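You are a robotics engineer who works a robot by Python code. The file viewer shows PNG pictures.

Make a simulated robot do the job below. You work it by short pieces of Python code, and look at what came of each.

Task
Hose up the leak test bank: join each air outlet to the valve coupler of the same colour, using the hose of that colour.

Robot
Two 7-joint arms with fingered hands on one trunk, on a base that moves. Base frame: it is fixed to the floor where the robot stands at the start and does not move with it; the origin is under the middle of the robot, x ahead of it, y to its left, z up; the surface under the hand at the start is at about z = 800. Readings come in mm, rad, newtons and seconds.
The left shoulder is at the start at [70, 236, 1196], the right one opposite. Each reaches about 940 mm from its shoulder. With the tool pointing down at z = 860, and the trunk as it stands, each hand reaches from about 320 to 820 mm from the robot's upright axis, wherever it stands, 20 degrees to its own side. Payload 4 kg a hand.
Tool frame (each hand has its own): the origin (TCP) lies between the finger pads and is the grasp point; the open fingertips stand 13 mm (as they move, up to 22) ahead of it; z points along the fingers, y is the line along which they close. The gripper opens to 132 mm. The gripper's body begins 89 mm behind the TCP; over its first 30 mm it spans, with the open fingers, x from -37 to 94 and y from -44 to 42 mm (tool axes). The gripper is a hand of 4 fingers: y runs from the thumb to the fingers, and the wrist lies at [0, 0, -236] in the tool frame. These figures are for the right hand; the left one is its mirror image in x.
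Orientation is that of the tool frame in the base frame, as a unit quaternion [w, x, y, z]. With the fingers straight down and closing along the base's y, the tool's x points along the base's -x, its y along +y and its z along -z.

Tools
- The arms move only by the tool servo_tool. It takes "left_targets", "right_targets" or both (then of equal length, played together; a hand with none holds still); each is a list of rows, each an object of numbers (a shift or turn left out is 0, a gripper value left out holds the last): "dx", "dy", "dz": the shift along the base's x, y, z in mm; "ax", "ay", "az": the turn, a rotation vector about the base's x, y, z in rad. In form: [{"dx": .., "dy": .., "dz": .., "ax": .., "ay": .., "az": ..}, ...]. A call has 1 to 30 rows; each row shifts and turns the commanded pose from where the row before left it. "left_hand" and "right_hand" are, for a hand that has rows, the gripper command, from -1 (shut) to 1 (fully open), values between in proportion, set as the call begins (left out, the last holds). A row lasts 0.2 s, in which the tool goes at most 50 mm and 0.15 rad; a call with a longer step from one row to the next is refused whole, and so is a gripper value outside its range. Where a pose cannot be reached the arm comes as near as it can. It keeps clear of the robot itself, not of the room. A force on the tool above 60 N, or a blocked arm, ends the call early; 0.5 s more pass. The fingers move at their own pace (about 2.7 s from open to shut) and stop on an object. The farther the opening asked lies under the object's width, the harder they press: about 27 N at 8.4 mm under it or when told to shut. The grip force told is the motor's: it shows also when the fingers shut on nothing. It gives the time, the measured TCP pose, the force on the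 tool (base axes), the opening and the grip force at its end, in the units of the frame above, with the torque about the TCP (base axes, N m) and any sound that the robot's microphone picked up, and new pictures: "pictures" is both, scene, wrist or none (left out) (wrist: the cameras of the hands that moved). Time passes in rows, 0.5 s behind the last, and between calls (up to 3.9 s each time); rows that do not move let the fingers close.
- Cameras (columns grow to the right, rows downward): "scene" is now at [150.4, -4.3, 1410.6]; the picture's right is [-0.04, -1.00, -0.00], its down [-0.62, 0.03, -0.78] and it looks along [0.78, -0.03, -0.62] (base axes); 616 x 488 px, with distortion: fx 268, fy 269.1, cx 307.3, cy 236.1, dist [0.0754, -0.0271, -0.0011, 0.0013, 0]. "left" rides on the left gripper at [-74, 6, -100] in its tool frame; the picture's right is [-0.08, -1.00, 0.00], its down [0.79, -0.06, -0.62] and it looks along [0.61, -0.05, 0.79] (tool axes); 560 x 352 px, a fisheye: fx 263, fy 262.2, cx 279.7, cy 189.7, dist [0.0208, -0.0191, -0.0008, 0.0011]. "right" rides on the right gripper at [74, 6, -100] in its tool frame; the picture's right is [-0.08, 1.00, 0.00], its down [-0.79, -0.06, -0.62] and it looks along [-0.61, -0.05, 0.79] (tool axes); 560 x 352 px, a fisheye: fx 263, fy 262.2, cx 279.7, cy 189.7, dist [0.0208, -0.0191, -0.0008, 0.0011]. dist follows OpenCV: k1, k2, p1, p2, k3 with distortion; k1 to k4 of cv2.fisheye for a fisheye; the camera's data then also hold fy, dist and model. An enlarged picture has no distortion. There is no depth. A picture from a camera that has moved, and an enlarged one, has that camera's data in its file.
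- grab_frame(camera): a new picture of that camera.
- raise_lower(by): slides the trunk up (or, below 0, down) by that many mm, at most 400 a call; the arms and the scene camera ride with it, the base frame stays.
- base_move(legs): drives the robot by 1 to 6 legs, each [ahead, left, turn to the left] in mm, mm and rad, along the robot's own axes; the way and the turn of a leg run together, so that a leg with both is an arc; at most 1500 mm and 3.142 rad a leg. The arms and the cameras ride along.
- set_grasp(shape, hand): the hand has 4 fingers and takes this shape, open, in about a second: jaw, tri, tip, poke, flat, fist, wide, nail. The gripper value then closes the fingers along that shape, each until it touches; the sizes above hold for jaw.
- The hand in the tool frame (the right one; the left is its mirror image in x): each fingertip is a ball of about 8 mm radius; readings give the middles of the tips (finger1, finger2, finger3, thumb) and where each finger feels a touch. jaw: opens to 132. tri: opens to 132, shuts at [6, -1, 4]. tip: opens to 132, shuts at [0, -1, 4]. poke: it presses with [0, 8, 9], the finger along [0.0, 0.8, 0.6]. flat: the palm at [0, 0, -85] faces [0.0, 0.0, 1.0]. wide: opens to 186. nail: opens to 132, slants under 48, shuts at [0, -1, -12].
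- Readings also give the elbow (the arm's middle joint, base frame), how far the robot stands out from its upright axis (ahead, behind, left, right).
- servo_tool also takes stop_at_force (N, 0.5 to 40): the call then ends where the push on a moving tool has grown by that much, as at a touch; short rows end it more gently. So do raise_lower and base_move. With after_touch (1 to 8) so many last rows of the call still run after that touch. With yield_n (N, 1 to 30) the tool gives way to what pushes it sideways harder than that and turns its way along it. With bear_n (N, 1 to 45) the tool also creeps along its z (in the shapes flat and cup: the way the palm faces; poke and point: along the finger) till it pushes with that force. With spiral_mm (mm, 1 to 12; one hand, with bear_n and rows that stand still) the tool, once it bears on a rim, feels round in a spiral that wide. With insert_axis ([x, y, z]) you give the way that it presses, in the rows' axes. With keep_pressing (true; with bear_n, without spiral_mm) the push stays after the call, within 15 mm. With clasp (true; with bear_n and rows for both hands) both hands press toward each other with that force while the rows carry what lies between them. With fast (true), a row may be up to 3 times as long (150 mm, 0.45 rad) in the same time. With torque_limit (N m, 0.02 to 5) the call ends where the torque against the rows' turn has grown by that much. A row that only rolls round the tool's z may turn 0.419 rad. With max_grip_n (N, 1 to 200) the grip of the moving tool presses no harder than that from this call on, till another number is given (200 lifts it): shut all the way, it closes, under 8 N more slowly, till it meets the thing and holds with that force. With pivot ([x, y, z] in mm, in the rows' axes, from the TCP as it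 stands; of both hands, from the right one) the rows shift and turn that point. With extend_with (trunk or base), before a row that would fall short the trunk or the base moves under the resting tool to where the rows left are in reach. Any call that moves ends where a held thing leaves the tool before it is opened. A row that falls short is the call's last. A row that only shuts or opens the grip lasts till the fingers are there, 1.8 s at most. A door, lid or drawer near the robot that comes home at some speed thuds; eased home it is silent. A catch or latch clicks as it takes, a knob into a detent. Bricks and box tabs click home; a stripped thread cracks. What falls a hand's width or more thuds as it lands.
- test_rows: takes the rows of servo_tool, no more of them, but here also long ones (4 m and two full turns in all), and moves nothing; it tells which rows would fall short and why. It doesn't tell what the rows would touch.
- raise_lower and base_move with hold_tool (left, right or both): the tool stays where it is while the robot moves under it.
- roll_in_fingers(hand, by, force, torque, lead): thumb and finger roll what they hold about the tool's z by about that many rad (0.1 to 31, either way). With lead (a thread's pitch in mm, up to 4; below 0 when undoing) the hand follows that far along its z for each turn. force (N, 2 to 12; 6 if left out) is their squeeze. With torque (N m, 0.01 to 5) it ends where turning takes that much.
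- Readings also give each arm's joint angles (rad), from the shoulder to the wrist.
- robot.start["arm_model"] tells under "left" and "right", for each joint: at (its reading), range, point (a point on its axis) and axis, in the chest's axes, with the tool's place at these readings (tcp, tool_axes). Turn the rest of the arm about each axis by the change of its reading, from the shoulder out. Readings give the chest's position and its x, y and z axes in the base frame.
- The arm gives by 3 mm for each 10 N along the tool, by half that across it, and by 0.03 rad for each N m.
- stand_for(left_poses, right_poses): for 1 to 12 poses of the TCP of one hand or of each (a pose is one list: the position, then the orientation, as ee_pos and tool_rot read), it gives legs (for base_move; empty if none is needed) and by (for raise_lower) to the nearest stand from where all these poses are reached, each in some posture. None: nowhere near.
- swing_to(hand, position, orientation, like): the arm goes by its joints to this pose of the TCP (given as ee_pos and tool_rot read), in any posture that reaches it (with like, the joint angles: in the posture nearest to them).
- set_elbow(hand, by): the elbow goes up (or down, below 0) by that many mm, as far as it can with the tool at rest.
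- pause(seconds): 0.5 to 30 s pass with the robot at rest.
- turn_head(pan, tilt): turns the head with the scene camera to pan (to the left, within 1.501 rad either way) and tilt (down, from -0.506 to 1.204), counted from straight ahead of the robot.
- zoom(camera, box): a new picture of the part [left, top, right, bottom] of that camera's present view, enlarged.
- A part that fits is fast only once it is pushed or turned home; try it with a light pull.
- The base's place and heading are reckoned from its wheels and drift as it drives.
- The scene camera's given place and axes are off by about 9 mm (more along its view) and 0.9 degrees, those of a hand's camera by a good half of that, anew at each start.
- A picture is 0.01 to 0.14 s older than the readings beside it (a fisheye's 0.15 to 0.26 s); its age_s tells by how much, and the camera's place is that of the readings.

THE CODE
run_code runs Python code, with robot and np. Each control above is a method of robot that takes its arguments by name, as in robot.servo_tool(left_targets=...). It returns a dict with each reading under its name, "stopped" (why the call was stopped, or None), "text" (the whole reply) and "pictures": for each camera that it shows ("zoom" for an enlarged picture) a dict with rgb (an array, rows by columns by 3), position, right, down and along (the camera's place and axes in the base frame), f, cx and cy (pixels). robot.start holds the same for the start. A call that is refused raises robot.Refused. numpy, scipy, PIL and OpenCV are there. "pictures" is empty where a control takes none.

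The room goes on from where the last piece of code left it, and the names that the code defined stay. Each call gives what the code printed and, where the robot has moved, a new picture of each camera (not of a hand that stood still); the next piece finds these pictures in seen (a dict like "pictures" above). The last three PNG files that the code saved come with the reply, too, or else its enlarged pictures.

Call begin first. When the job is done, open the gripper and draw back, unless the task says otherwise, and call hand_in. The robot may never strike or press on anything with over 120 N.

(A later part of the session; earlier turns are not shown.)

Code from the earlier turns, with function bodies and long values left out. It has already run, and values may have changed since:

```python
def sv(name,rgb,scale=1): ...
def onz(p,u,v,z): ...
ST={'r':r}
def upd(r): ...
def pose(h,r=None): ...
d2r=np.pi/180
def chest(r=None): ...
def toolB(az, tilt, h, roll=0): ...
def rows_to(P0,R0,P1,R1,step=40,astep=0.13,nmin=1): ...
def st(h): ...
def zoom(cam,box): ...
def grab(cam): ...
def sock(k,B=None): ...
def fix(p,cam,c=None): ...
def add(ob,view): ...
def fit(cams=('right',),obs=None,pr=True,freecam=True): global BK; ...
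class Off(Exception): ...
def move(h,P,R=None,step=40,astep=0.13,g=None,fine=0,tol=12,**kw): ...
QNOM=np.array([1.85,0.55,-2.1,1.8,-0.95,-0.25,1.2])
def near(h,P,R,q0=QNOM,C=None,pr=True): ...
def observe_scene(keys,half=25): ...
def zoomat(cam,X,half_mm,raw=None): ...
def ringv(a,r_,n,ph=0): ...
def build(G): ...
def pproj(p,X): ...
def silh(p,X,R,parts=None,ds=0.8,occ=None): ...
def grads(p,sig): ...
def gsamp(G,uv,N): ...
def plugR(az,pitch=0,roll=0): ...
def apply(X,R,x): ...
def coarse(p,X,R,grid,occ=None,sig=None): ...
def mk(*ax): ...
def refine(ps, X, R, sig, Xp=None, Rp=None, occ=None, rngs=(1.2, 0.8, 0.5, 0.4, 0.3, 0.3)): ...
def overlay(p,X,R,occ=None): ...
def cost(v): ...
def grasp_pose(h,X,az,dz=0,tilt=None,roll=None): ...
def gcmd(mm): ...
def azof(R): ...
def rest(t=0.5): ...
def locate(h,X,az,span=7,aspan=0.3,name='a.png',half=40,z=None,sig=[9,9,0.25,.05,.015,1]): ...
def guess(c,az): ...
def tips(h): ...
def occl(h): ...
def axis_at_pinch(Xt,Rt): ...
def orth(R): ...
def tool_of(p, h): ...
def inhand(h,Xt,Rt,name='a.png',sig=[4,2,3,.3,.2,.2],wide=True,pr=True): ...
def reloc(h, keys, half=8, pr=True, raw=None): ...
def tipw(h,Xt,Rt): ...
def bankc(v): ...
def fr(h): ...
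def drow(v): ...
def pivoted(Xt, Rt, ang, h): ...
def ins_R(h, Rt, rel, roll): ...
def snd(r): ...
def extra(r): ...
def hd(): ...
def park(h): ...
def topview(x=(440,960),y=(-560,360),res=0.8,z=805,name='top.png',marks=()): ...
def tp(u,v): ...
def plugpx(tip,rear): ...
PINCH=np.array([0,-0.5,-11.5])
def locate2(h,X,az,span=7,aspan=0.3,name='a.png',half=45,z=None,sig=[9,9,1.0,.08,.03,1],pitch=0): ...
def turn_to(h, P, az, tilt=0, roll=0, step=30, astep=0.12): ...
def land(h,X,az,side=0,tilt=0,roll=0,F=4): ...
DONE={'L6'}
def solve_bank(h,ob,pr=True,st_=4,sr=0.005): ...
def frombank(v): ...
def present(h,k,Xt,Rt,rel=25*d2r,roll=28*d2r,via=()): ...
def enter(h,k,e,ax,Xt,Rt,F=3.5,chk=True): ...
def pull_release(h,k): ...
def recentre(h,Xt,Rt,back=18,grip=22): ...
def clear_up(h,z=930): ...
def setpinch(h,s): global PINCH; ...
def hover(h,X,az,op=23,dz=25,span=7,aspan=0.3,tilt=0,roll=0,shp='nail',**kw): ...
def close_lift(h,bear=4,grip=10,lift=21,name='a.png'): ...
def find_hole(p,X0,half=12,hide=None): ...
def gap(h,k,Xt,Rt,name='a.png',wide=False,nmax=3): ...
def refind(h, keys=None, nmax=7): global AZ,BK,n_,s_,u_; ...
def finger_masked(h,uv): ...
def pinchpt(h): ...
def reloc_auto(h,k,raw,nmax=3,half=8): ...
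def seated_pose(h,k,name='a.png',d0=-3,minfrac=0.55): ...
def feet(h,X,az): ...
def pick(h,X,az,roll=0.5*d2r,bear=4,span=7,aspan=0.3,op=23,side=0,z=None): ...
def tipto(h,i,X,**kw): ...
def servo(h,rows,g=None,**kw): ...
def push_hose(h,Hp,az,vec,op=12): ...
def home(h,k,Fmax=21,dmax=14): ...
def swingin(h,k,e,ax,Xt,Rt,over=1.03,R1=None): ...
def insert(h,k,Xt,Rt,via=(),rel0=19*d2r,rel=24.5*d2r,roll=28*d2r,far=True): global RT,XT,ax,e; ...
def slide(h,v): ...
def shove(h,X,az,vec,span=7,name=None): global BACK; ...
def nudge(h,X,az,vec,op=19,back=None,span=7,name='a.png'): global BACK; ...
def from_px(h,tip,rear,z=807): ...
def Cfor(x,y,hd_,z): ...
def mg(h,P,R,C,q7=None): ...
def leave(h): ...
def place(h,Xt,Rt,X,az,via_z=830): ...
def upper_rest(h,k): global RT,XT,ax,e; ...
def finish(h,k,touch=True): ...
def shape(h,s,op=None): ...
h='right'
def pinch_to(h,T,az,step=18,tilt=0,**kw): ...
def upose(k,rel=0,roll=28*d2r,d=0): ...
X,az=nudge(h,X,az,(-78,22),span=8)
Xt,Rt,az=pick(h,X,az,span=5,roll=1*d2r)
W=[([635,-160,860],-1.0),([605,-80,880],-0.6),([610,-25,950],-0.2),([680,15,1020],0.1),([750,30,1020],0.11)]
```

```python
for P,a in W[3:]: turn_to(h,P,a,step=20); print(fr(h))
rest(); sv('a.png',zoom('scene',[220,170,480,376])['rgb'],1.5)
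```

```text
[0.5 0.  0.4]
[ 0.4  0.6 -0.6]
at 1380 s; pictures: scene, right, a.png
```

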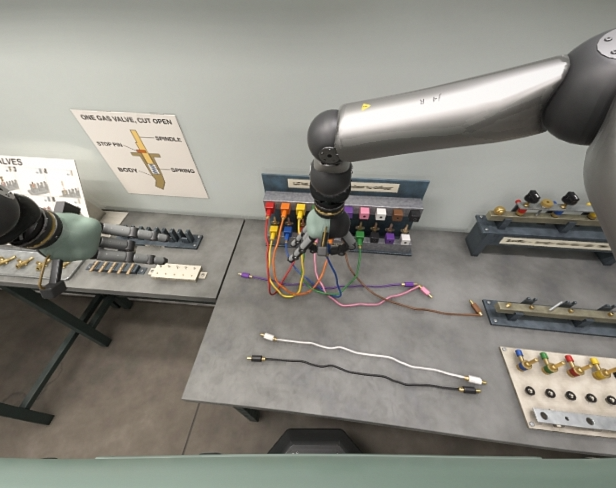

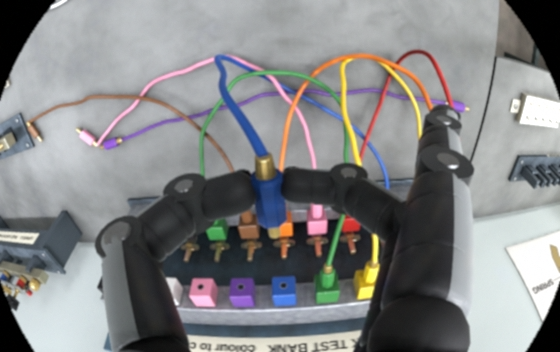

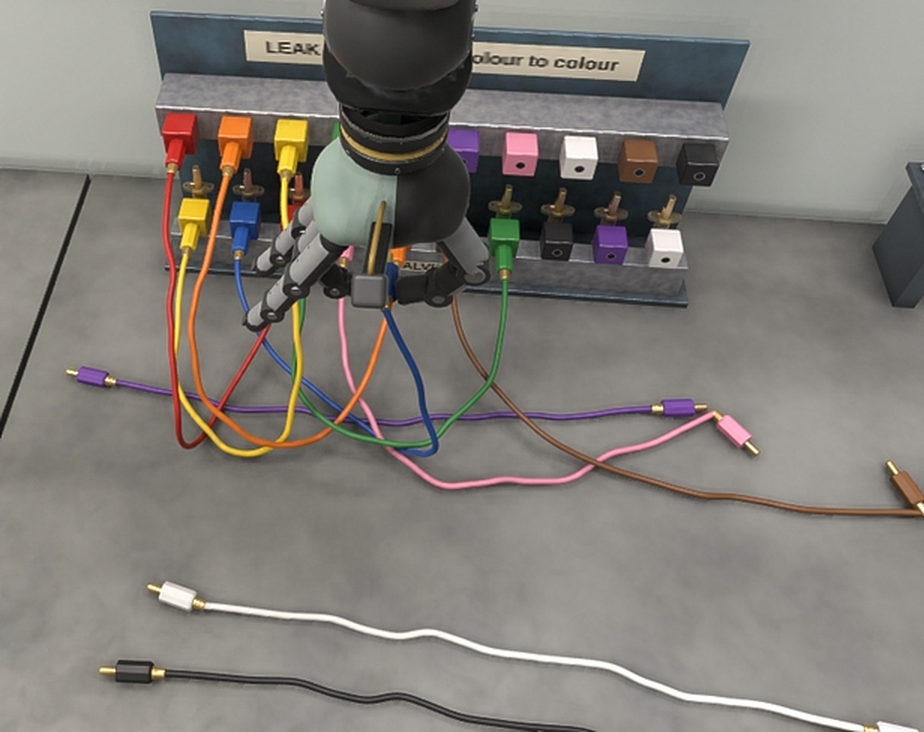

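```python
k='U4'
e,ax,XT,RT,inf=present(h,k,Xt,Rt,rel=0,roll=28*d2r); st(h)
```

```text
in hand tip [-33.6  -1.1 -10.6] axis [-0.999  0.004 -0.038] pinch [-20.2   1.2   2.2] {'rms': 0.085, 'frac': 0.91, 'n': 174} | world az 0.102 pitch 0.029
F [-1.3  0.3  0. ]
tip-hole [-7.1  0.5  1.1] axis [ 1.   -0.01  0.04] pinch [-20.1   1.2   2.2] fit 0.9 holes U4 U5 L7 [ 1.1 -1.5 -0.2]
right [891.9, 44.3, 962.1] F [-1.3, 0.2, 0.0] T [-0.02, 0.01, 0.0] open 8.9 grip 10.4 q [1.609, 0.363, -2.023, 1.157, -0.737, 0.468, 1.084] el [694.3, -288.8, 1340.4]
at 1386 s; pictures: scene, right, a.png
```

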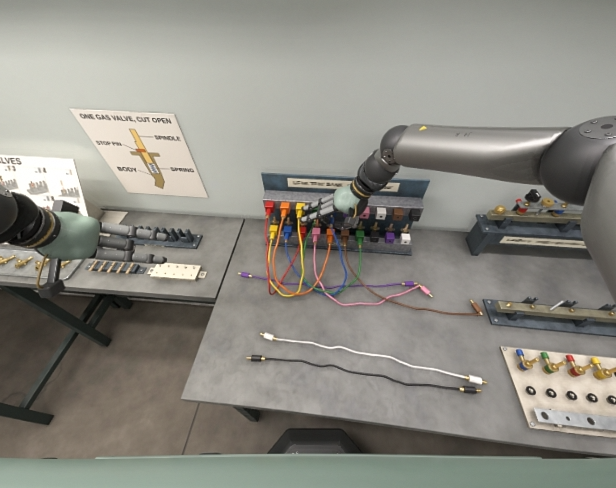

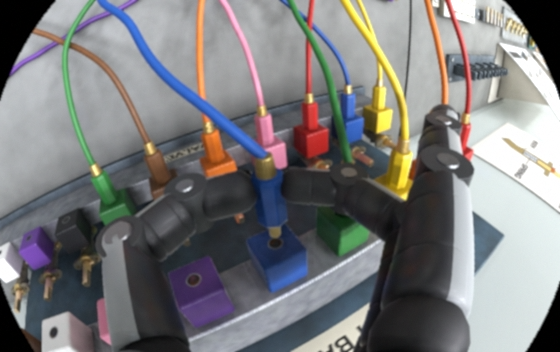

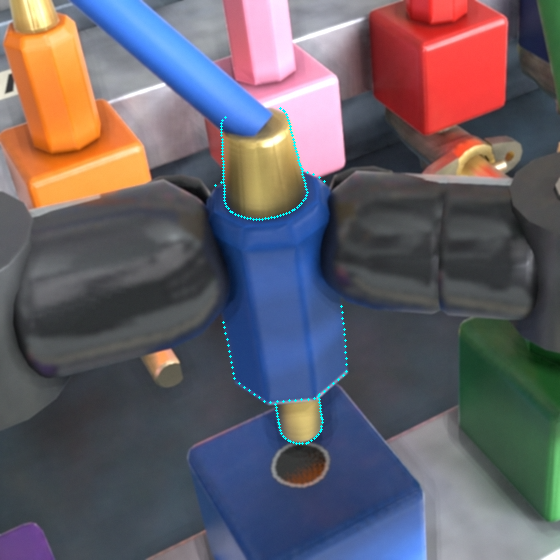

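```python
ok=upper_rest(h,k); print(ok,DONE)
```

```text
advanced [14.2 -1.5  0.2] F [-1.4 -0.5 -0.4] stopped
tip-hole [ 5.8  0.1 -0.2] axis [ 1.   -0.02  0.05] pinch [-19.8   1.1   2.2] fit 0.93 holes L7 [ 1.1 -0.1  0.6]
shoulder-face [-8.4  0.6  0.2] axis [ 1.   -0.03  0.04] fit 0.88 pinch [-19.6  -0.4   2.1]
['heard: snap']
push 0.5:4 3.1:4 3.6:4 3.7:6 3.6:7 4.1:9 4.9:10 6.2:13 8.2:9* 8.3:9 8.6:13 8.8:16 open 7.4 SNAP
pull -0.3:-8.4 -0.5:-5.9 -0.6:-4.2 -0.9:0.4 -1.1:2.9
True {'L2', 'U3', 'L0', 'L6', 'U1', 'U2', 'U0', 'L5', 'L3', 'L1', 'U4', 'L4'}
at 1415 s; pictures: scene, right, a.png
```

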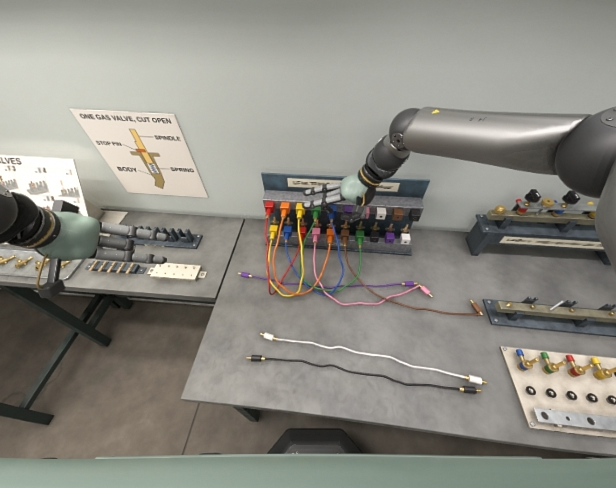

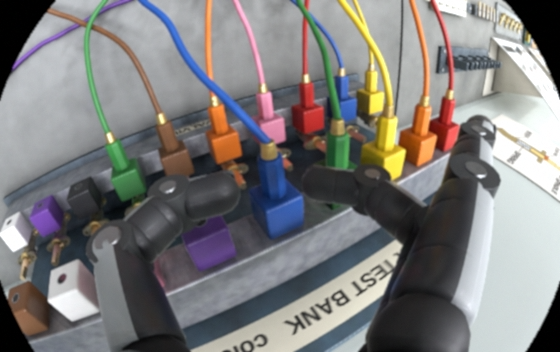

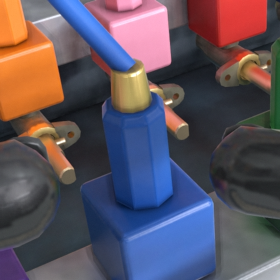

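```python
leave(h); move(h,[720,-150,1060],toolB(0,15*d2r,h),step=35); park(h); rest()
im=topview()
sv('a.png',zoom('scene',[220,170,480,376])['rgb'],1.5)
```

```text
at 1421 s; pictures: scene, right, top.png, a.png
```

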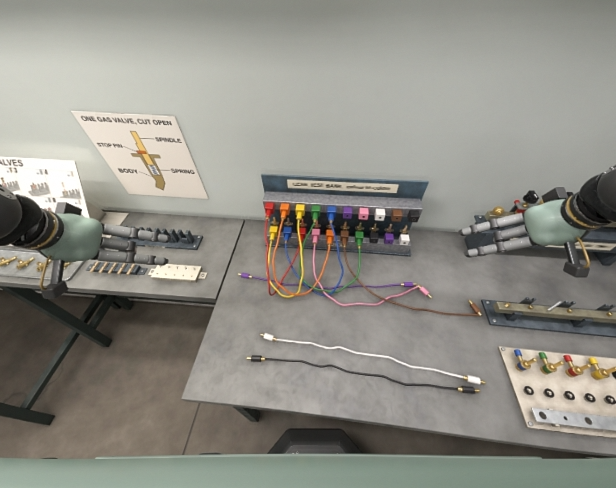

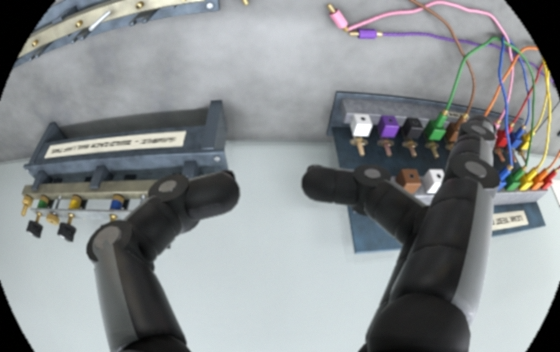

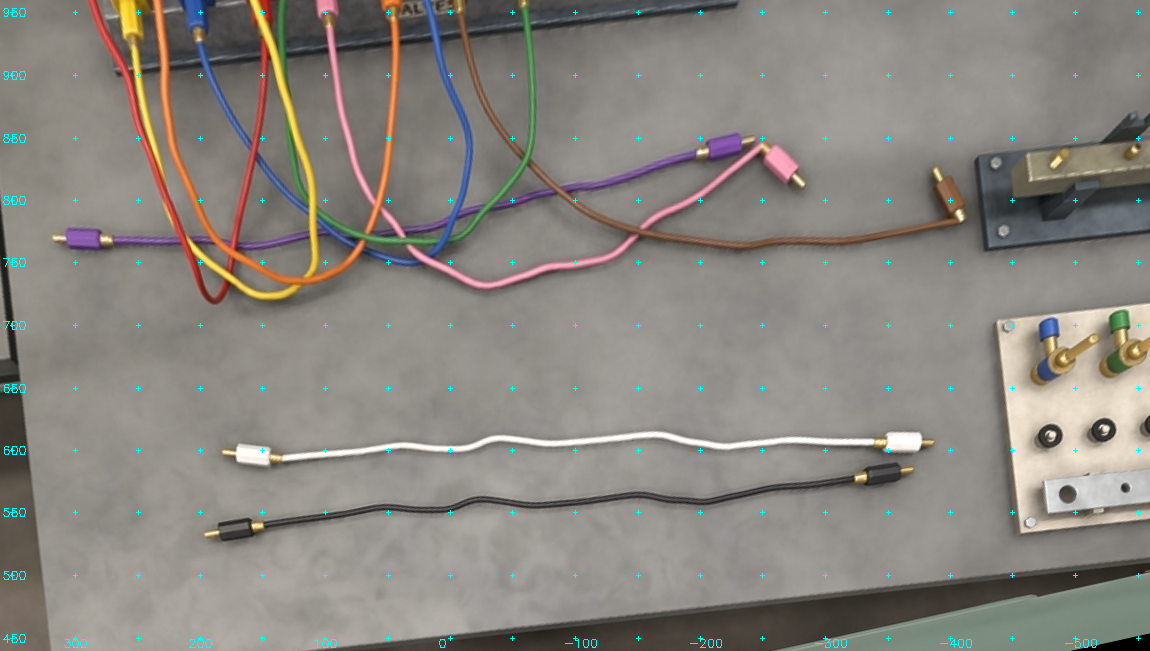

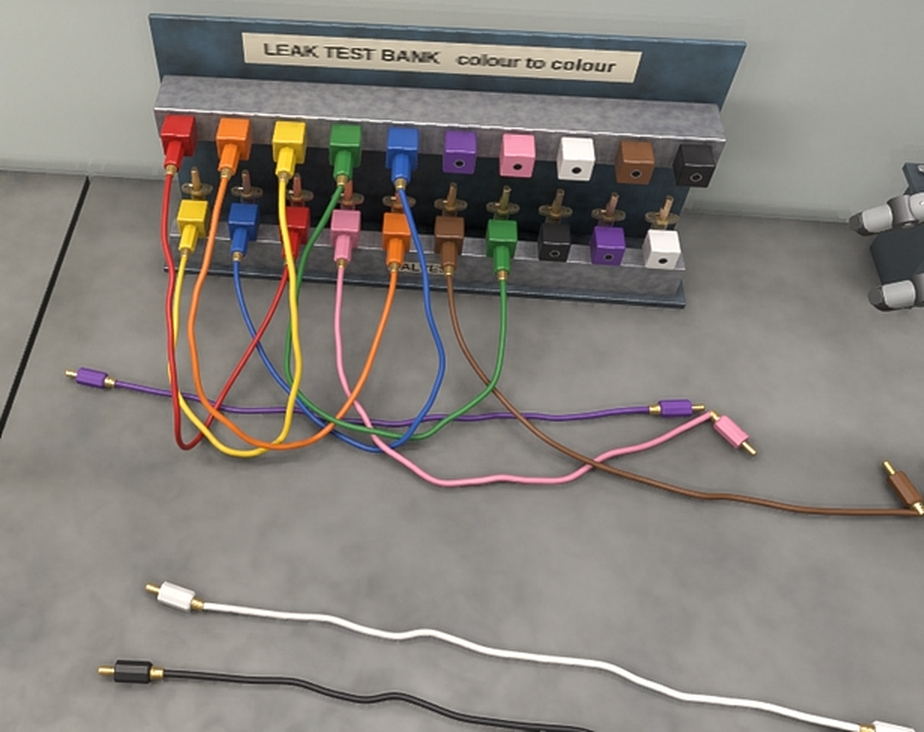

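```python
Hp=tp(622,178); Hq=tp(660,164); d=Hq-Hp; azp=float(np.arctan2(d[1],d[0])); print(Hp,azp)
setpinch(h,'nail'); shape(h,'nail',14)
R=toolB(-1.4,0,h); 
for T,a in [((820,-137,810),-1.4),((880,-330,900),-1.4),((860,-420,1000),-1.2),((820,-430,1100),-1.0)]:
    Rq=toolB(a,0,h); print(T,round(mg(h,np.array(T)-Rq@PINCH,Rq,chest()),2))
print([bankc(np.array([*Hp[:2],808])+R@np.array([x,102,0])-sock('L7')).round(0) for x in (-23,23)])
move(h,[760,-260,1000],toolB(-0.7,0,h),step=40); pinch_to(h,[805,-150,900],-1.4,25); pinch_to(h,[812,-140,845],-1.4,15); rest()
p=grab(h); sv('a.png',p['rgb'],2); print(tips(h).round(0))
```

```text
[ 817.6 -137.6  807.4] -1.2178059389679878
(820, -137, 810) 0.49
(880, -330, 900) 0.42
(860, -420, 1000) 0.28
(820, -430, 1100) 0.1
[array([-31., -39., -54.]), array([-33.,   7., -54.])]
[[ 911.  -99.  845.]
 [ 827. -137.  843.]
 [ 918. -145.  845.]
 [ 797. -142.  843.]]
at 1429 s; pictures: scene, right, a.png
```

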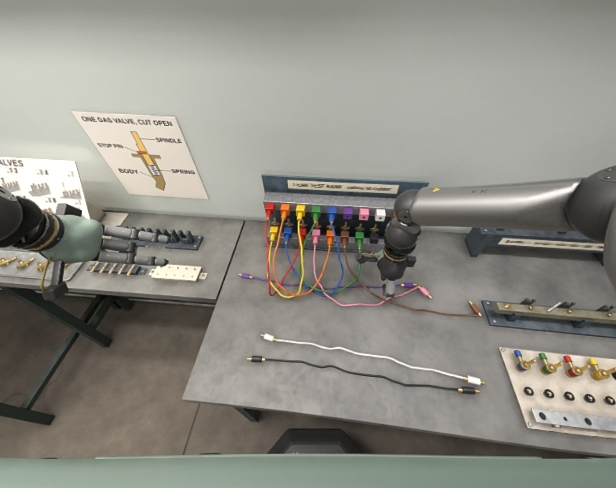

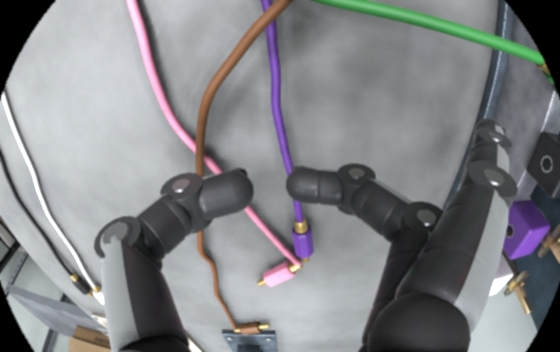

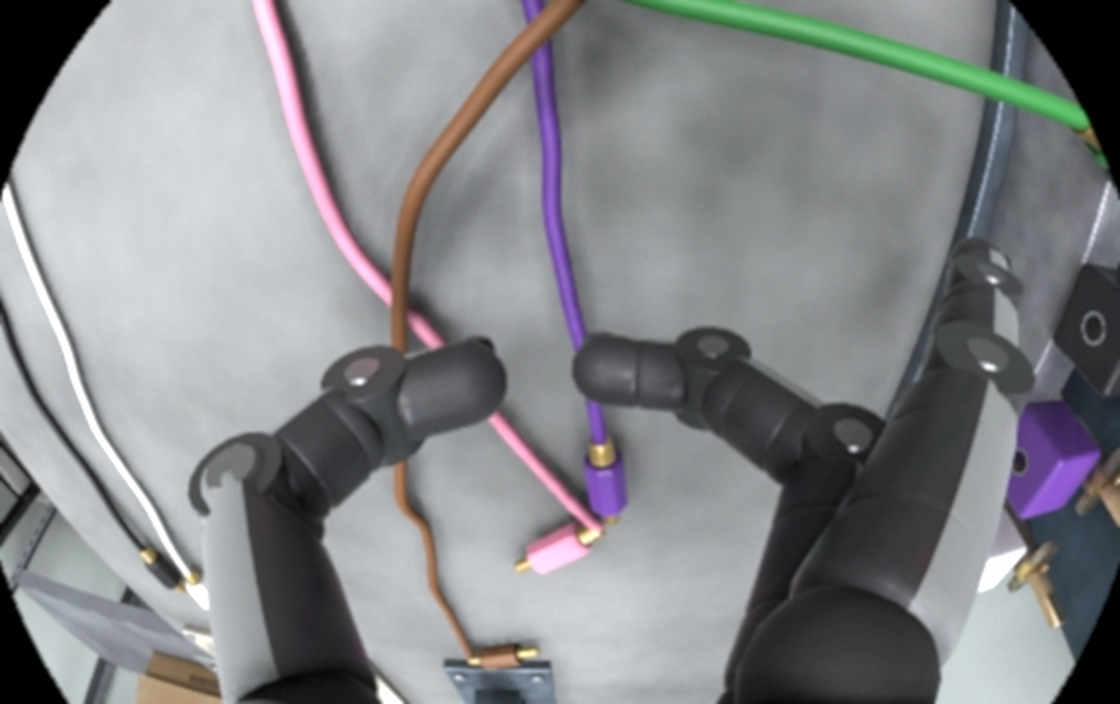

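```python
pf=fix(p,h); pts=[onz(pf,u/2,v/2,803) for u,v in [(551,200),(558,260),(572,315),(598,430)]]; print(np.round(pts,1))
def hose_pinch(h,Hp,az,op=14):
    Hp=np.r_[Hp[:2],809.5]; shape(h,'nail',op); setpinch(h,'nail')
    pinch_to(h,Hp+[0,0,22],az,10); pinch_to(h,Hp+[0,0,8],az,6,fine=1)
    r=servo(h,[dict(dz=-1.5)]*10,stop_at_force=4); print('landed',tips(h)[:,2].round(1),r.get(h+'_touch'))
    r=servo(h,[{}]*6,g=-1,max_grip_n=6,bear_n=3); print('pinched',r[h+'_opening'],r[h+'_finger_force'])
    servo(h,[dict(dz=8)]*3+[{}])
Hp=(pts[1]*0.7+pts[2]*0.3); print(Hp)
hose_pinch(h,Hp,-1.35); rest()
sv('a.png',grab(h)['rgb'],2)
```

```text
[[ 814.7 -115.3  803. ]
 [ 817.9 -132.5  803. ]
 [ 823.4 -150.   803. ]
 [ 836.9 -195.9  803. ]]
[ 819.512 -137.772  803.   ]
landed [808.4 807.4 808.3 808.4] None
pinched 0.0 5.7
at 1438 s; pictures: scene, right, a.png
```

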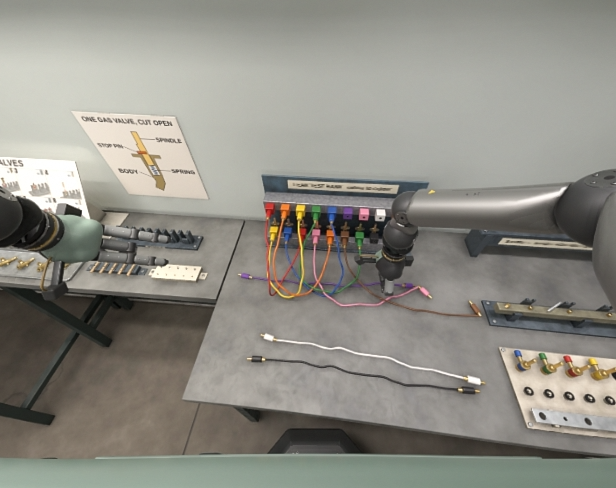

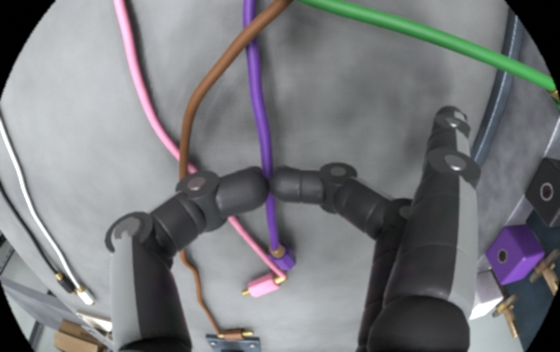

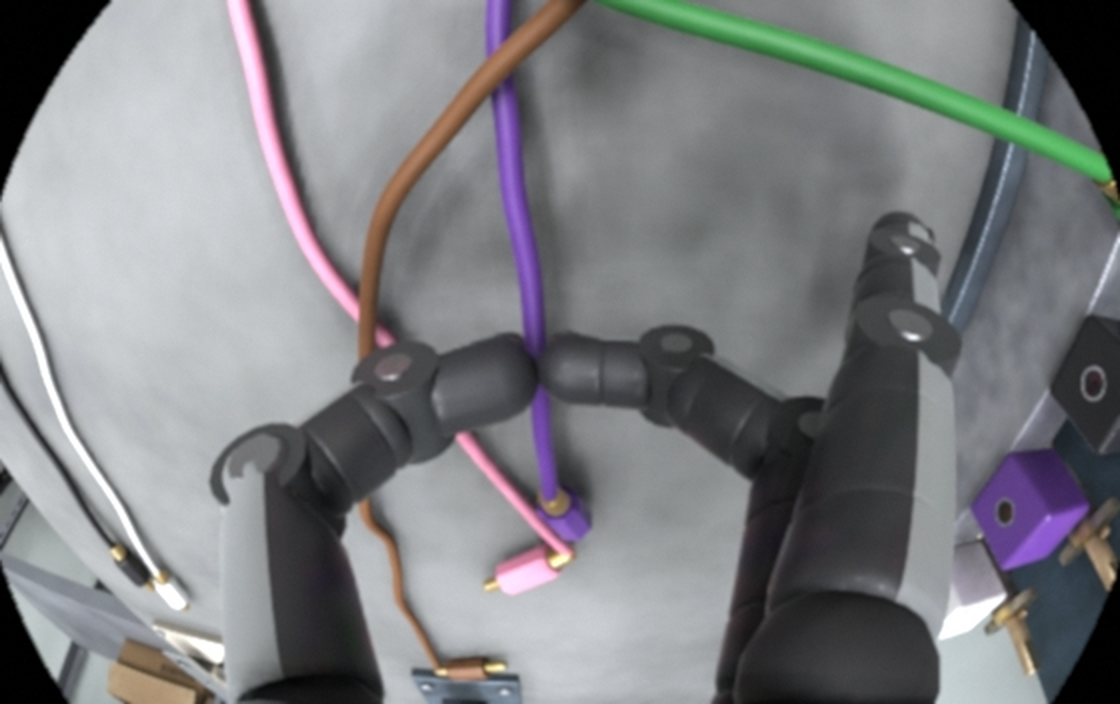

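```python
for T,a in [((825,-150,862),-1.4),((835,-180,890),-1.45),((850,-260,892),-1.45),((870,-340,900),-1.45)]:
    pinch_to(h,T,a,12); print(T,fr(h))
rest(); im=topview()
```

```text
(825, -150, 862) [-1.4 -0.   0.2]
(835, -180, 890) [ 0.1 -1.1 -1.1]
(850, -260, 892) [-0.1  0.8 -1. ]
(870, -340, 900) [ 0.1  0.4 -0.1]
at 1446 s; pictures: scene, right, top.png
```

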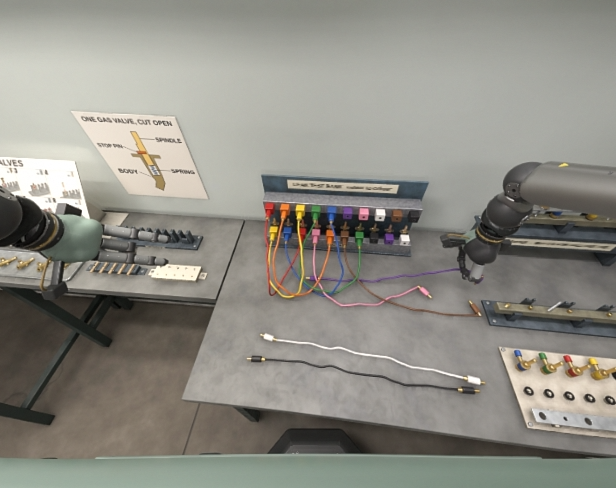

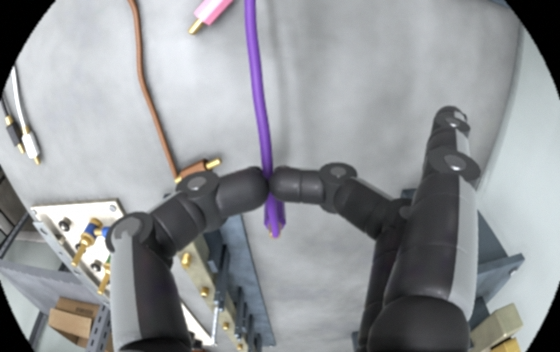

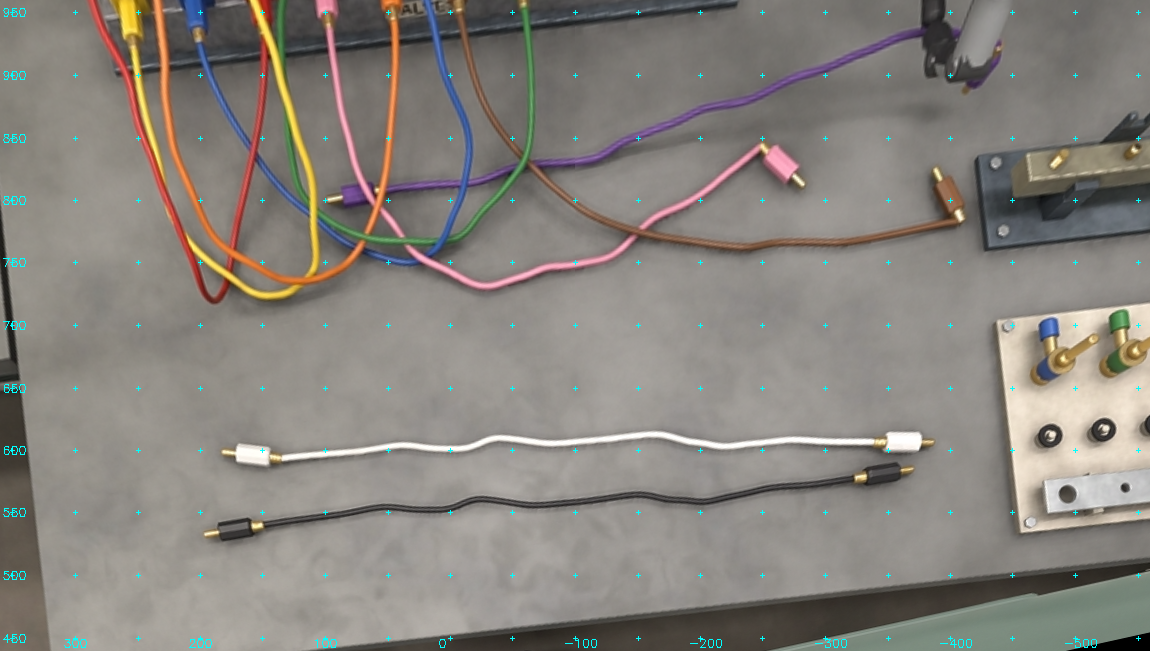

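```python
W=[((865,-410,950),-1.3),((845,-460,1010),-1.1),((820,-480,1070),-0.9)]
for T,a in W:
    Rq=toolB(a,0,h); print(T,round(mg(h,np.array(T)-Rq@PINCH,Rq,chest()),2))
for T,a in W[:2]:
    pinch_to(h,T,a,12); print(T,fr(h))
rest(); im=topview()
```

```text
(865, -410, 950) 0.32
(845, -460, 1010) 0.24
(820, -480, 1070) 0.12
(865, -410, 950) [-0.8  0.5 -0.5]
(845, -460, 1010) [ 0.1 -0.1  0.7]
at 1451 s; pictures: scene, right, top.png
```

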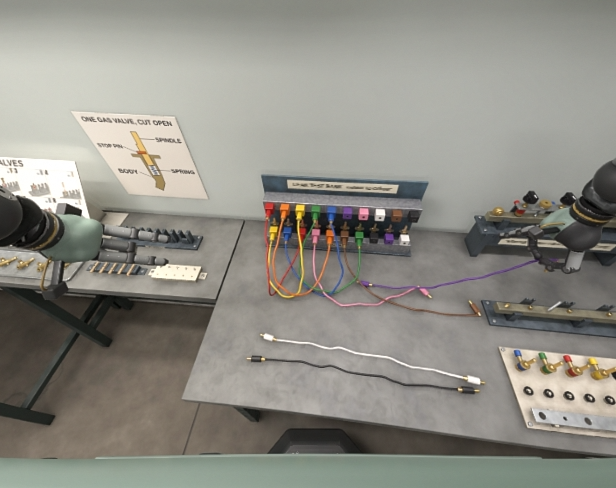

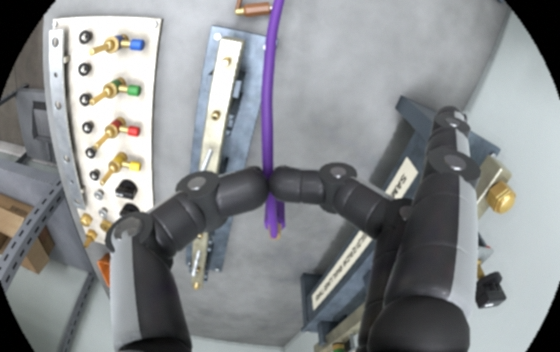

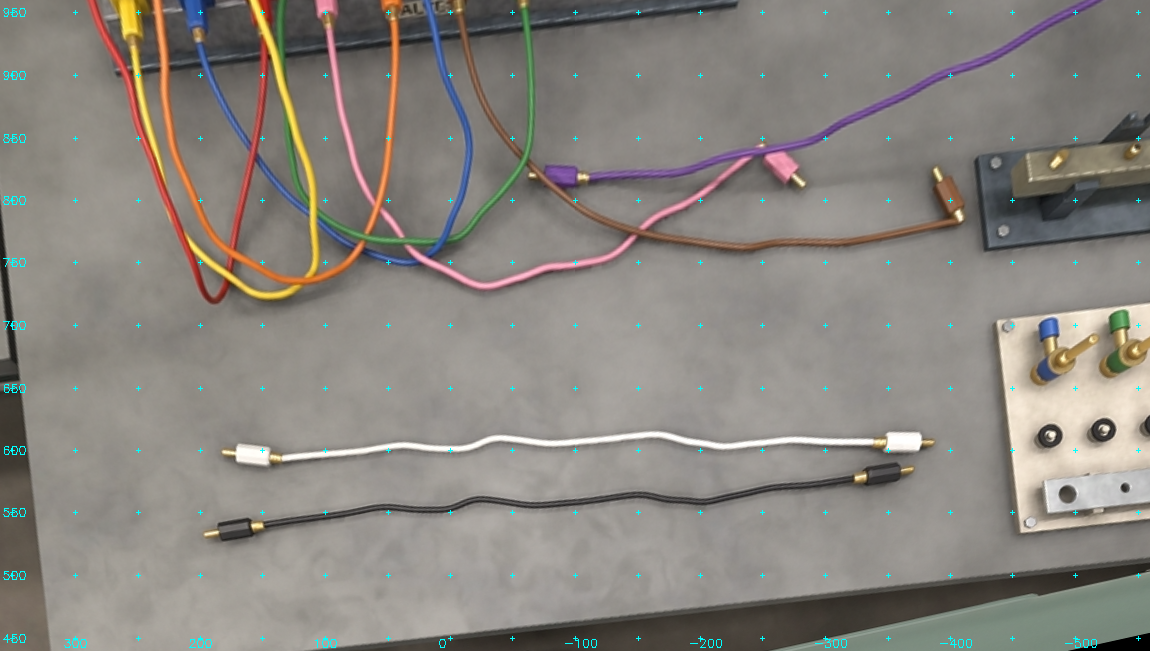

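```python
W=[((820,-480,1060),-0.95,12),((790,-440,1140),-0.8,25),((760,-370,1220),-0.6,40),((730,-290,1285),-0.4,50),((670,-50,1285),-0.4,50),((665,150,1280),-0.4,50),((665,40,1150),-0.8,35),((665,-100,1020),-1.2,20),((665,-220,920),-1.5,5)]
for T,a,t in W:
    Rq=toolB(a,t*d2r,h); Q=near(h,np.array(T)-Rq@PINCH,Rq,q0=np.array(ST['r'][h+'_joints']) if h+'_joints' in ST['r'] else QNOM)
print([k for k in ST['r']]); st(h); st('left')
```

```text
[ 2.25  1.22 -2.43  1.69 -1.33 -0.02  1.56] [ 537. -551. 1416.] margin 0.13
none
none
none
[ 2.8  -0.09 -1.98  2.29 -1.3   0.37  2.66] [ 459. -178. 1668.] margin 0.17
none
none
none
none
['stopped', 'text', 'time_s', 'left_ee_pos', 'left_tool_rot', 'left_contact_force', 'left_mean force', 'left_wrist_torque', 'left_opening', 'left_finger_force', 'left_shape', 'left_fingertips', 'left_joint angles', 'left_elbow', 'right_ee_pos', 'right_tool_rot', 'right_contact_force', 'right_mean force', 'right_wrist_torque', 'right_opening', 'right_finger_force', 'right_shape', 'right_fingertips', 'right_joint angles', 'right_elbow', 'trunk travel left (down, up)', 'robot x, y, heading', 'stands out', 'chest position', 'chest axes', 'head pan, tilt', 'pictures']
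right [845.8, -458.5, 998.8] F [0.1, -1.5, -0.4] T [0.0, -0.01, -0.02] open 0.0 grip 6.0 q [1.908, 1.131, -2.208, 1.401, -1.269, 0.194, 1.573] el [578.1, -526.7, 1388.1]
left [602.9, 439.1, 1107.5] F [-0.4, 0.5, 0.7] T [-0.01, 0.03, 0.01] open 26.9 grip 0.0 q [1.564, 1.506, -1.381, 2.271, -1.389, -0.185, 0.75] el [224.5, 541.8, 1353.4]
at 1451 s; pictures: none, as the robot has not moved
```

```python
def mg2(h,T,a,t,C=None,roll=0):
    Rq=toolB(a,t*d2r,h,roll); return round(float(mg(h,np.array(T,float)-Rq@PINCH,Rq,C or chest())),2)
print(ST['r']['trunk travel left (down, up)'],ST['r']['robot x, y, heading'])
for T in [(820,-480,1060),(790,-440,1140),(760,-370,1220),(730,-290,1285),(680,-50,1285),(670,150,1280),(665,40,1150),(665,-100,1020)]:
    print(T)
    for t in (30,50,70,90):
        print('  t',t,[mg2(h,T,a,t) for a in (-1.0,-0.5,0,0.5,1.0)])
```

```text
[-829.0, 111.0] [229.4, -46.3, 0.217]
(820, -480, 1060)
  t 30 [0.08, 0.21, 0.51, 0.54, 0.35]
  t 50 [0.09, 0.34, 0.39, 0.62, 0.86]
  t 70 [0.17, 0.34, 0.4, 0.69, 0.91]
  t 90 [-1.0, 0.1, 0.15, 0.29, -1.0]
(790, -440, 1140)
  t 30 [-1.0, -1.0, 0.19, 0.28, 0.17]
  t 50 [-1.0, -1.0, 0.19, 0.41, 0.71]
  t 70 [-1.0, 0.07, 0.13, 0.4, 0.69]
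  t 90 [-1.0, 0.08, 0.21, 0.53, 0.49]
(760, -370, 1220)
  t 30 [-1.0, -1.0, -1.0, -1.0, -1.0]
  t 50 [-1.0, -1.0, -1.0, 0.17, 0.45]
  t 70 [-1.0, -1.0, -1.0, 0.12, 0.48]
  t 90 [-1.0, -1.0, -1.0, 0.17, 0.52]
(730, -290, 1285)
  t 30 [0.07, 0.06, -1.0, -1.0, 0.03]
  t 50 [0.06, -1.0, -1.0, -1.0, 0.25]
  t 70 [-1.0, -1.0, -1.0, -1.0, 0.21]
  t 90 [-1.0, -1.0, -1.0, -1.0, 0.22]
(680, -50, 1285)
  t 30 [0.16, 0.2, 0.21, 0.14, 0.18]
  t 50 [0.04, 0.14, -1.0, -1.0, -1.0]
  t 70 [-1.0, -1.0, -1.0, -1.0, -1.0]
  t 90 [-1.0, -1.0, -1.0, -1.0, -1.0]
(670, 150, 1280)
  t 30 [-1.0, -1.0, 0.2, 0.42, 0.55]
  t 50 [-1.0, -1.0, 0.08, 0.37, 0.31]
  t 70 [-1.0, -1.0, -1.0, 0.15, 0.15]
  t 90 [-1.0, -1.0, -1.0, 0.17, 0.12]
(665, 40, 1150)
  t 30 [0.06, 0.19, 0.28, 0.21, 0.2]
  t 50 [-1.0, -1.0, 0.08, 0.03, -1.0]
  t 70 [-1.0, -1.0, -1.0, -1.0, -1.0]
  t 90 [-1.0, -1.0, -1.0, -1.0, 0.09]
(665, -100, 1020)
  t 30 [-1.0, 0.14, 0.08, -1.0, 0.08]
  t 50 [-1.0, -1.0, 0.03, -1.0, 0.04]
  t 70 [-1.0, -1.0, -1.0, 0.06, 0.15]
  t 90 [-1.0, -1.0, -1.0, -1.0, 0.37]
at 1451 s; pictures: none, as the robot has not moved
```

```python
for T in [(720,-520,1000),(580,-540,990),(460,-520,970),(560,-380,980),(640,-200,990),(650,0,970),(650,120,920),(655,170,840)]:
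    print(T,[[mg2(h,T,a,t) for a in (-2,-1.4,-0.7,0,0.8,1.5)] for t in (0,)])
```

```text
(720, -520, 1000) [[0.04, 0.04, 0.04, 0.04, 0.04, 0.04]]
(580, -540, 990) [[0.38, 0.37, 0.37, 0.33, 0.37, 0.38]]
(460, -520, 970) [[0.15, 0.15, 0.15, 0.15, 0.15, 0.15]]
(560, -380, 980) [[-1.0, -1.0, -1.0, -1.0, -1.0, -1.0]]
(640, -200, 990) [[0.19, 0.04, 0.19, 0.19, 0.19, 0.19]]
(650, 0, 970) [[0.43, 0.1, 0.4, 0.44, 0.43, 0.43]]
(650, 120, 920) [[0.32, 0.09, 0.32, 0.32, 0.32, 0.32]]
(655, 170, 840) [[0.18, 0.17, 0.19, 0.19, 0.18, 0.18]]
at 1451 s; pictures: none, as the robot has not moved
```

```python
Cc=Cfor(229.4,-46.3,0.217,1450)
for T in [(845,-460,1010),(720,-520,970),(580,-540,950),(460,-520,950),(560,-380,950),(640,-200,950),(650,0,950),(650,120,900),(655,170,840)]:
    print(T,[mg2(h,T,a,0,Cc) for a in (-1.4,0,1.5)],[mg2(h,T,a,0) for a in (-1.4,0,1.5)])
print(robot.start['arm_model']['right'].keys() if isinstance(robot.start['arm_model']['right'],dict) else '')
```

```text
(845, -460, 1010) [0.41, 0.41, 0.38] [0.21, 0.23, 0.25]
(720, -520, 970) [0.48, 0.48, 0.48] [0.15, 0.15, 0.15]
(580, -540, 950) [0.63, 0.63, 0.63] [0.43, 0.43, 0.43]
(460, -520, 950) [0.39, 0.39, 0.39] [0.19, 0.19, 0.19]
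(560, -380, 950) [0.31, 0.31, 0.31] [0.08, 0.08, 0.08]
(640, -200, 950) [0.3, 0.43, 0.44] [0.1, 0.25, 0.25]
(650, 0, 950) [0.07, 0.43, 0.44] [0.13, 0.44, 0.43]
(650, 120, 900) [0.18, 0.32, 0.32] [0.13, 0.32, 0.31]
(655, 170, 840) [0.14, 0.13, 0.1] [0.17, 0.19, 0.19]
dict_keys(['at', 'range', 'point', 'axis', 'slides', 'tcp', 'tool_axes'])
at 1451 s; pictures: none, as the robot has not moved
```

```python
r=upd(robot.raise_lower(by=90,hold_tool='right')); print(r['stopped'],chest()[0],pose(h)[0])
for T,a in [((790,-500,1000),-1.3),((700,-530,985),-1.6),((590,-540,970),-1.8)]:
    pinch_to(h,T,a,14); print(T,fr(h))
rest(); im=topview()
```

```text
None [ 234.1  -50.8 1438.3] [ 847.4 -459.6  996.2]
(790, -500, 1000) [1.  0.5 0.1]
(700, -530, 985) [-0.7  0.4 -0.1]
(590, -540, 970) [-0.2 -0.1  0.1]
at 1461 s; pictures: scene, right, left, top.png
```

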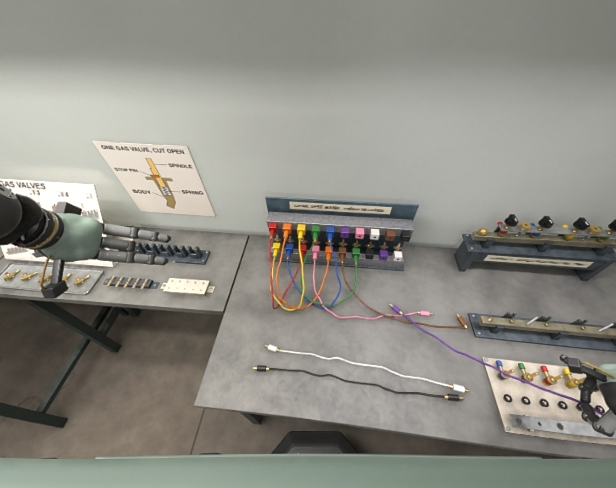

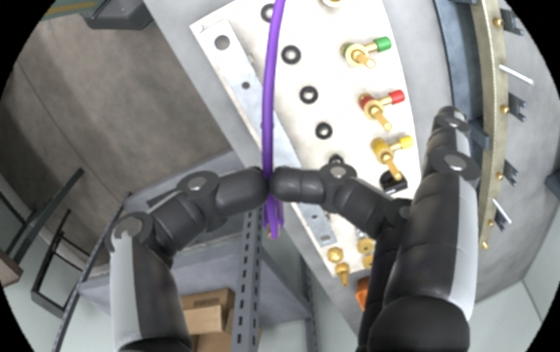

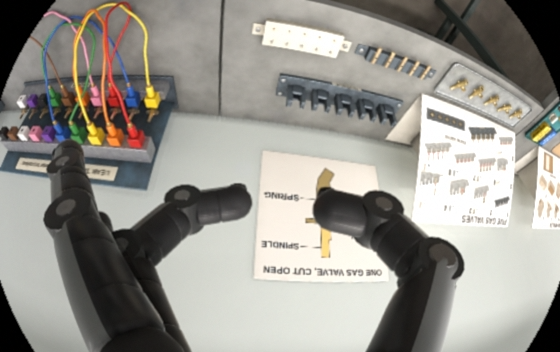

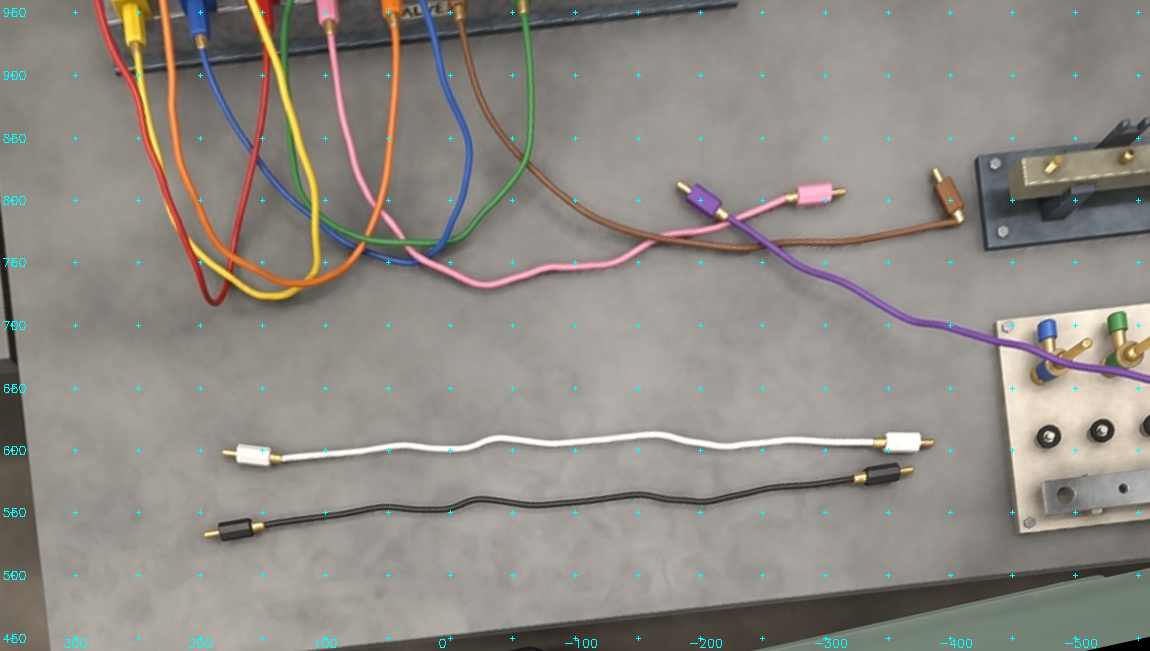

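```python
Cc=chest()
W=[((560,-535,1020),-1.8),((490,-540,1030),-1.8),((440,-550,1020),-1.8)]
print([mg2(h,T,a,0) for T,a in W])
for T,a in W[:2]:
    pinch_to(h,T,a,12); print(T,fr(h))
rest(); im=topview(); st(h)
```

```text
[0.41, 0.29, 0.27]
(560, -535, 1020) [ 1.1 -0.5 -0.4]
(490, -540, 1030) [-0.7 -0.3 -0.3]
right [490.5, -540.5, 1018.9] F [-0.2, 0.2, 0.1] T [-0.01, 0.02, 0.02] open 0.0 grip 5.9 q [1.48, 2.201, -1.95, 2.213, -1.166, -0.223, 1.979] el [234.6, -598.0, 1446.5]
at 1467 s; pictures: scene, right, top.png
```

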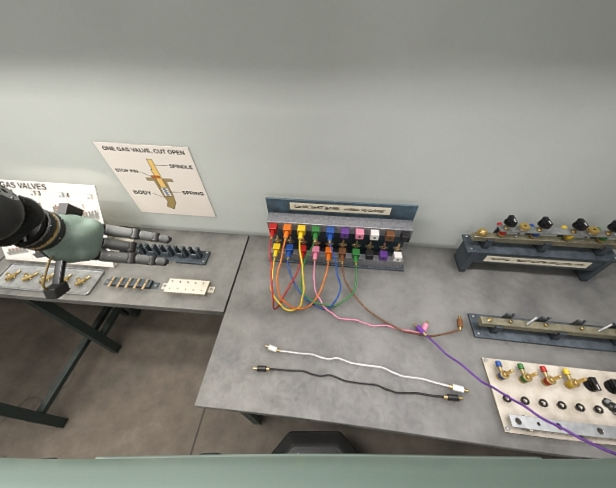

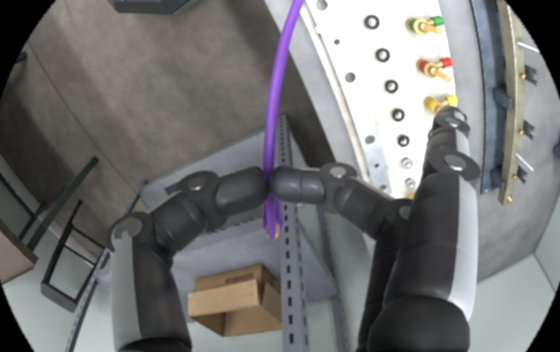

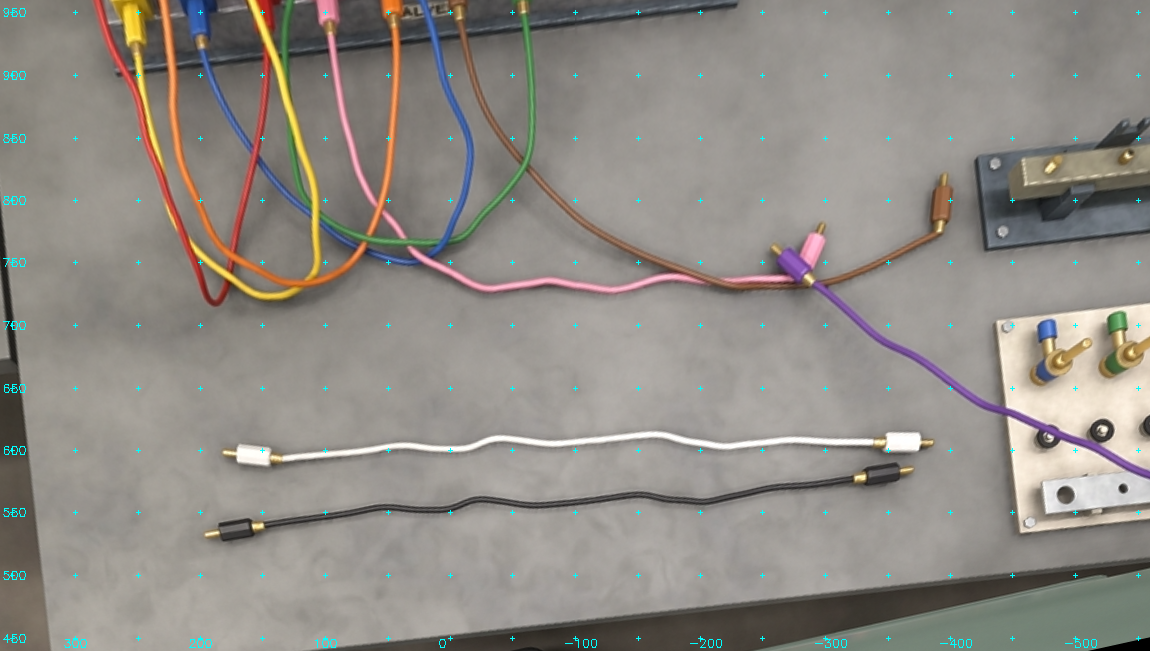

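```python
for T in [(500,-530,1100),(530,-510,1160),(560,-490,1200),(600,-450,1230),(640,-400,1240),(670,-300,1240),(660,-100,1200)]:
    print(T)
    for t in (0,20,40,60):
        print('  t',t,[mg2(h,T,a,t) for a in (-1.8,-1.3,-0.7,0,0.6)])
```

```text
(500, -530, 1100)
  t 0 [0.18, 0.18, 0.18, 0.18, 0.18]
  t 20 [0.04, -1.0, -1.0, 0.08, 0.14]
  t 40 [-1.0, -1.0, -1.0, 0.11, 0.29]
  t 60 [-1.0, -1.0, -1.0, -1.0, 0.2]
(530, -510, 1160)
  t 0 [0.12, 0.13, 0.13, 0.13, 0.12]
  t 20 [-1.0, -1.0, -1.0, -1.0, 0.12]
  t 40 [-1.0, -1.0, -1.0, -1.0, 0.08]
  t 60 [-1.0, -1.0, -1.0, 0.07, 0.33]
(560, -490, 1200)
  t 0 [0.04, 0.06, 0.06, 0.05, 0.06]
  t 20 [-1.0, -1.0, -1.0, -1.0, 0.12]
  t 40 [-1.0, -1.0, -1.0, -1.0, -1.0]
  t 60 [-1.0, -1.0, -1.0, -1.0, 0.18]
(600, -450, 1230)
  t 0 [-1.0, -1.0, -1.0, -1.0, -1.0]
  t 20 [-1.0, -1.0, -1.0, -1.0, 0.08]
  t 40 [-1.0, -1.0, -1.0, -1.0, 0.09]
  t 60 [-1.0, -1.0, -1.0, -1.0, 0.1]
(640, -400, 1240)
  t 0 [-1.0, -1.0, -1.0, -1.0, -1.0]
  t 20 [-1.0, -1.0, -1.0, -1.0, 0.06]
  t 40 [-1.0, -1.0, -1.0, -1.0, -1.0]
  t 60 [-1.0, -1.0, -1.0, -1.0, 0.04]
(670, -300, 1240)
  t 0 [-1.0, 0.08, 0.1, 0.09, 0.1]
  t 20 [-1.0, 0.1, -1.0, -1.0, -1.0]
  t 40 [-1.0, -1.0, -1.0, -1.0, -1.0]
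  t 60 [-1.0, -1.0, -1.0, -1.0, -1.0]
(660, -100, 1200)
  t 0 [0.29, -1.0, 0.29, 0.28, 0.29]
  t 20 [0.26, 0.03, 0.2, 0.06, -1.0]
  t 40 [0.17, 0.03, -1.0, -1.0, -1.0]
  t 60 [-1.0, -1.0, -1.0, -1.0, -1.0]
at 1467 s; pictures: none, as the robot has not moved
```

```python
def test(h,P,R):
    r=robot.test_rows(**{h+'_targets':rows_to(*pose(h),np.array(P,float),R,40,0.13)}); return r['text'][:300]
R=toolB(-1.8,0,h)
for T in [(570,-470,1160),(550,-490,1160),(590,-450,1170)]: print(T,mg2(h,T,-1.8,0),test(h,np.array(T)-R@PINCH,R))
pinch_to(h,(520,-510,1100),-1.8,12); st(h)
rest(); sv('a.png',zoom('scene',[340,260,560,434])['rgb'],1.5)
```

```text
(570, -470, 1160) 0.12 every row is in reach
right fingertips at the last pose, as now bent (base frame): [[659.0, -467.0, 1148.0], [576.0, -472.0, 1158.0], [651.0, -513.0, 1149.0], [559.0, -468.0, 1160.0]]
(550, -490, 1160) 0.12 every row is in reach
right fingertips at the last pose, as now bent (base frame): [[639.0, -487.0, 1148.0], [556.0, -492.0, 1158.0], [631.0, -533.0, 1149.0], [540.0, -488.0, 1160.0]]
(590, -450, 1170) -1.0 every row is in reach
right fingertips at the last pose, as now bent (base frame): [[679.0, -447.0, 1158.0], [596.0, -452.0, 1168.0], [671.0, -493.0, 1159.0], [579.0, -448.0, 1170.0]]
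right [518.2, -508.1, 1086.8] F [-1.2, 0.0, 0.1] T [0.01, -0.02, -0.04] open 0.0 grip 6.1 q [1.237, 2.136, -1.566, 2.36, -1.257, -0.072, 2.229] el [266.8, -603.6, 1493.8]
at 1471 s; pictures: scene, right, a.png
```

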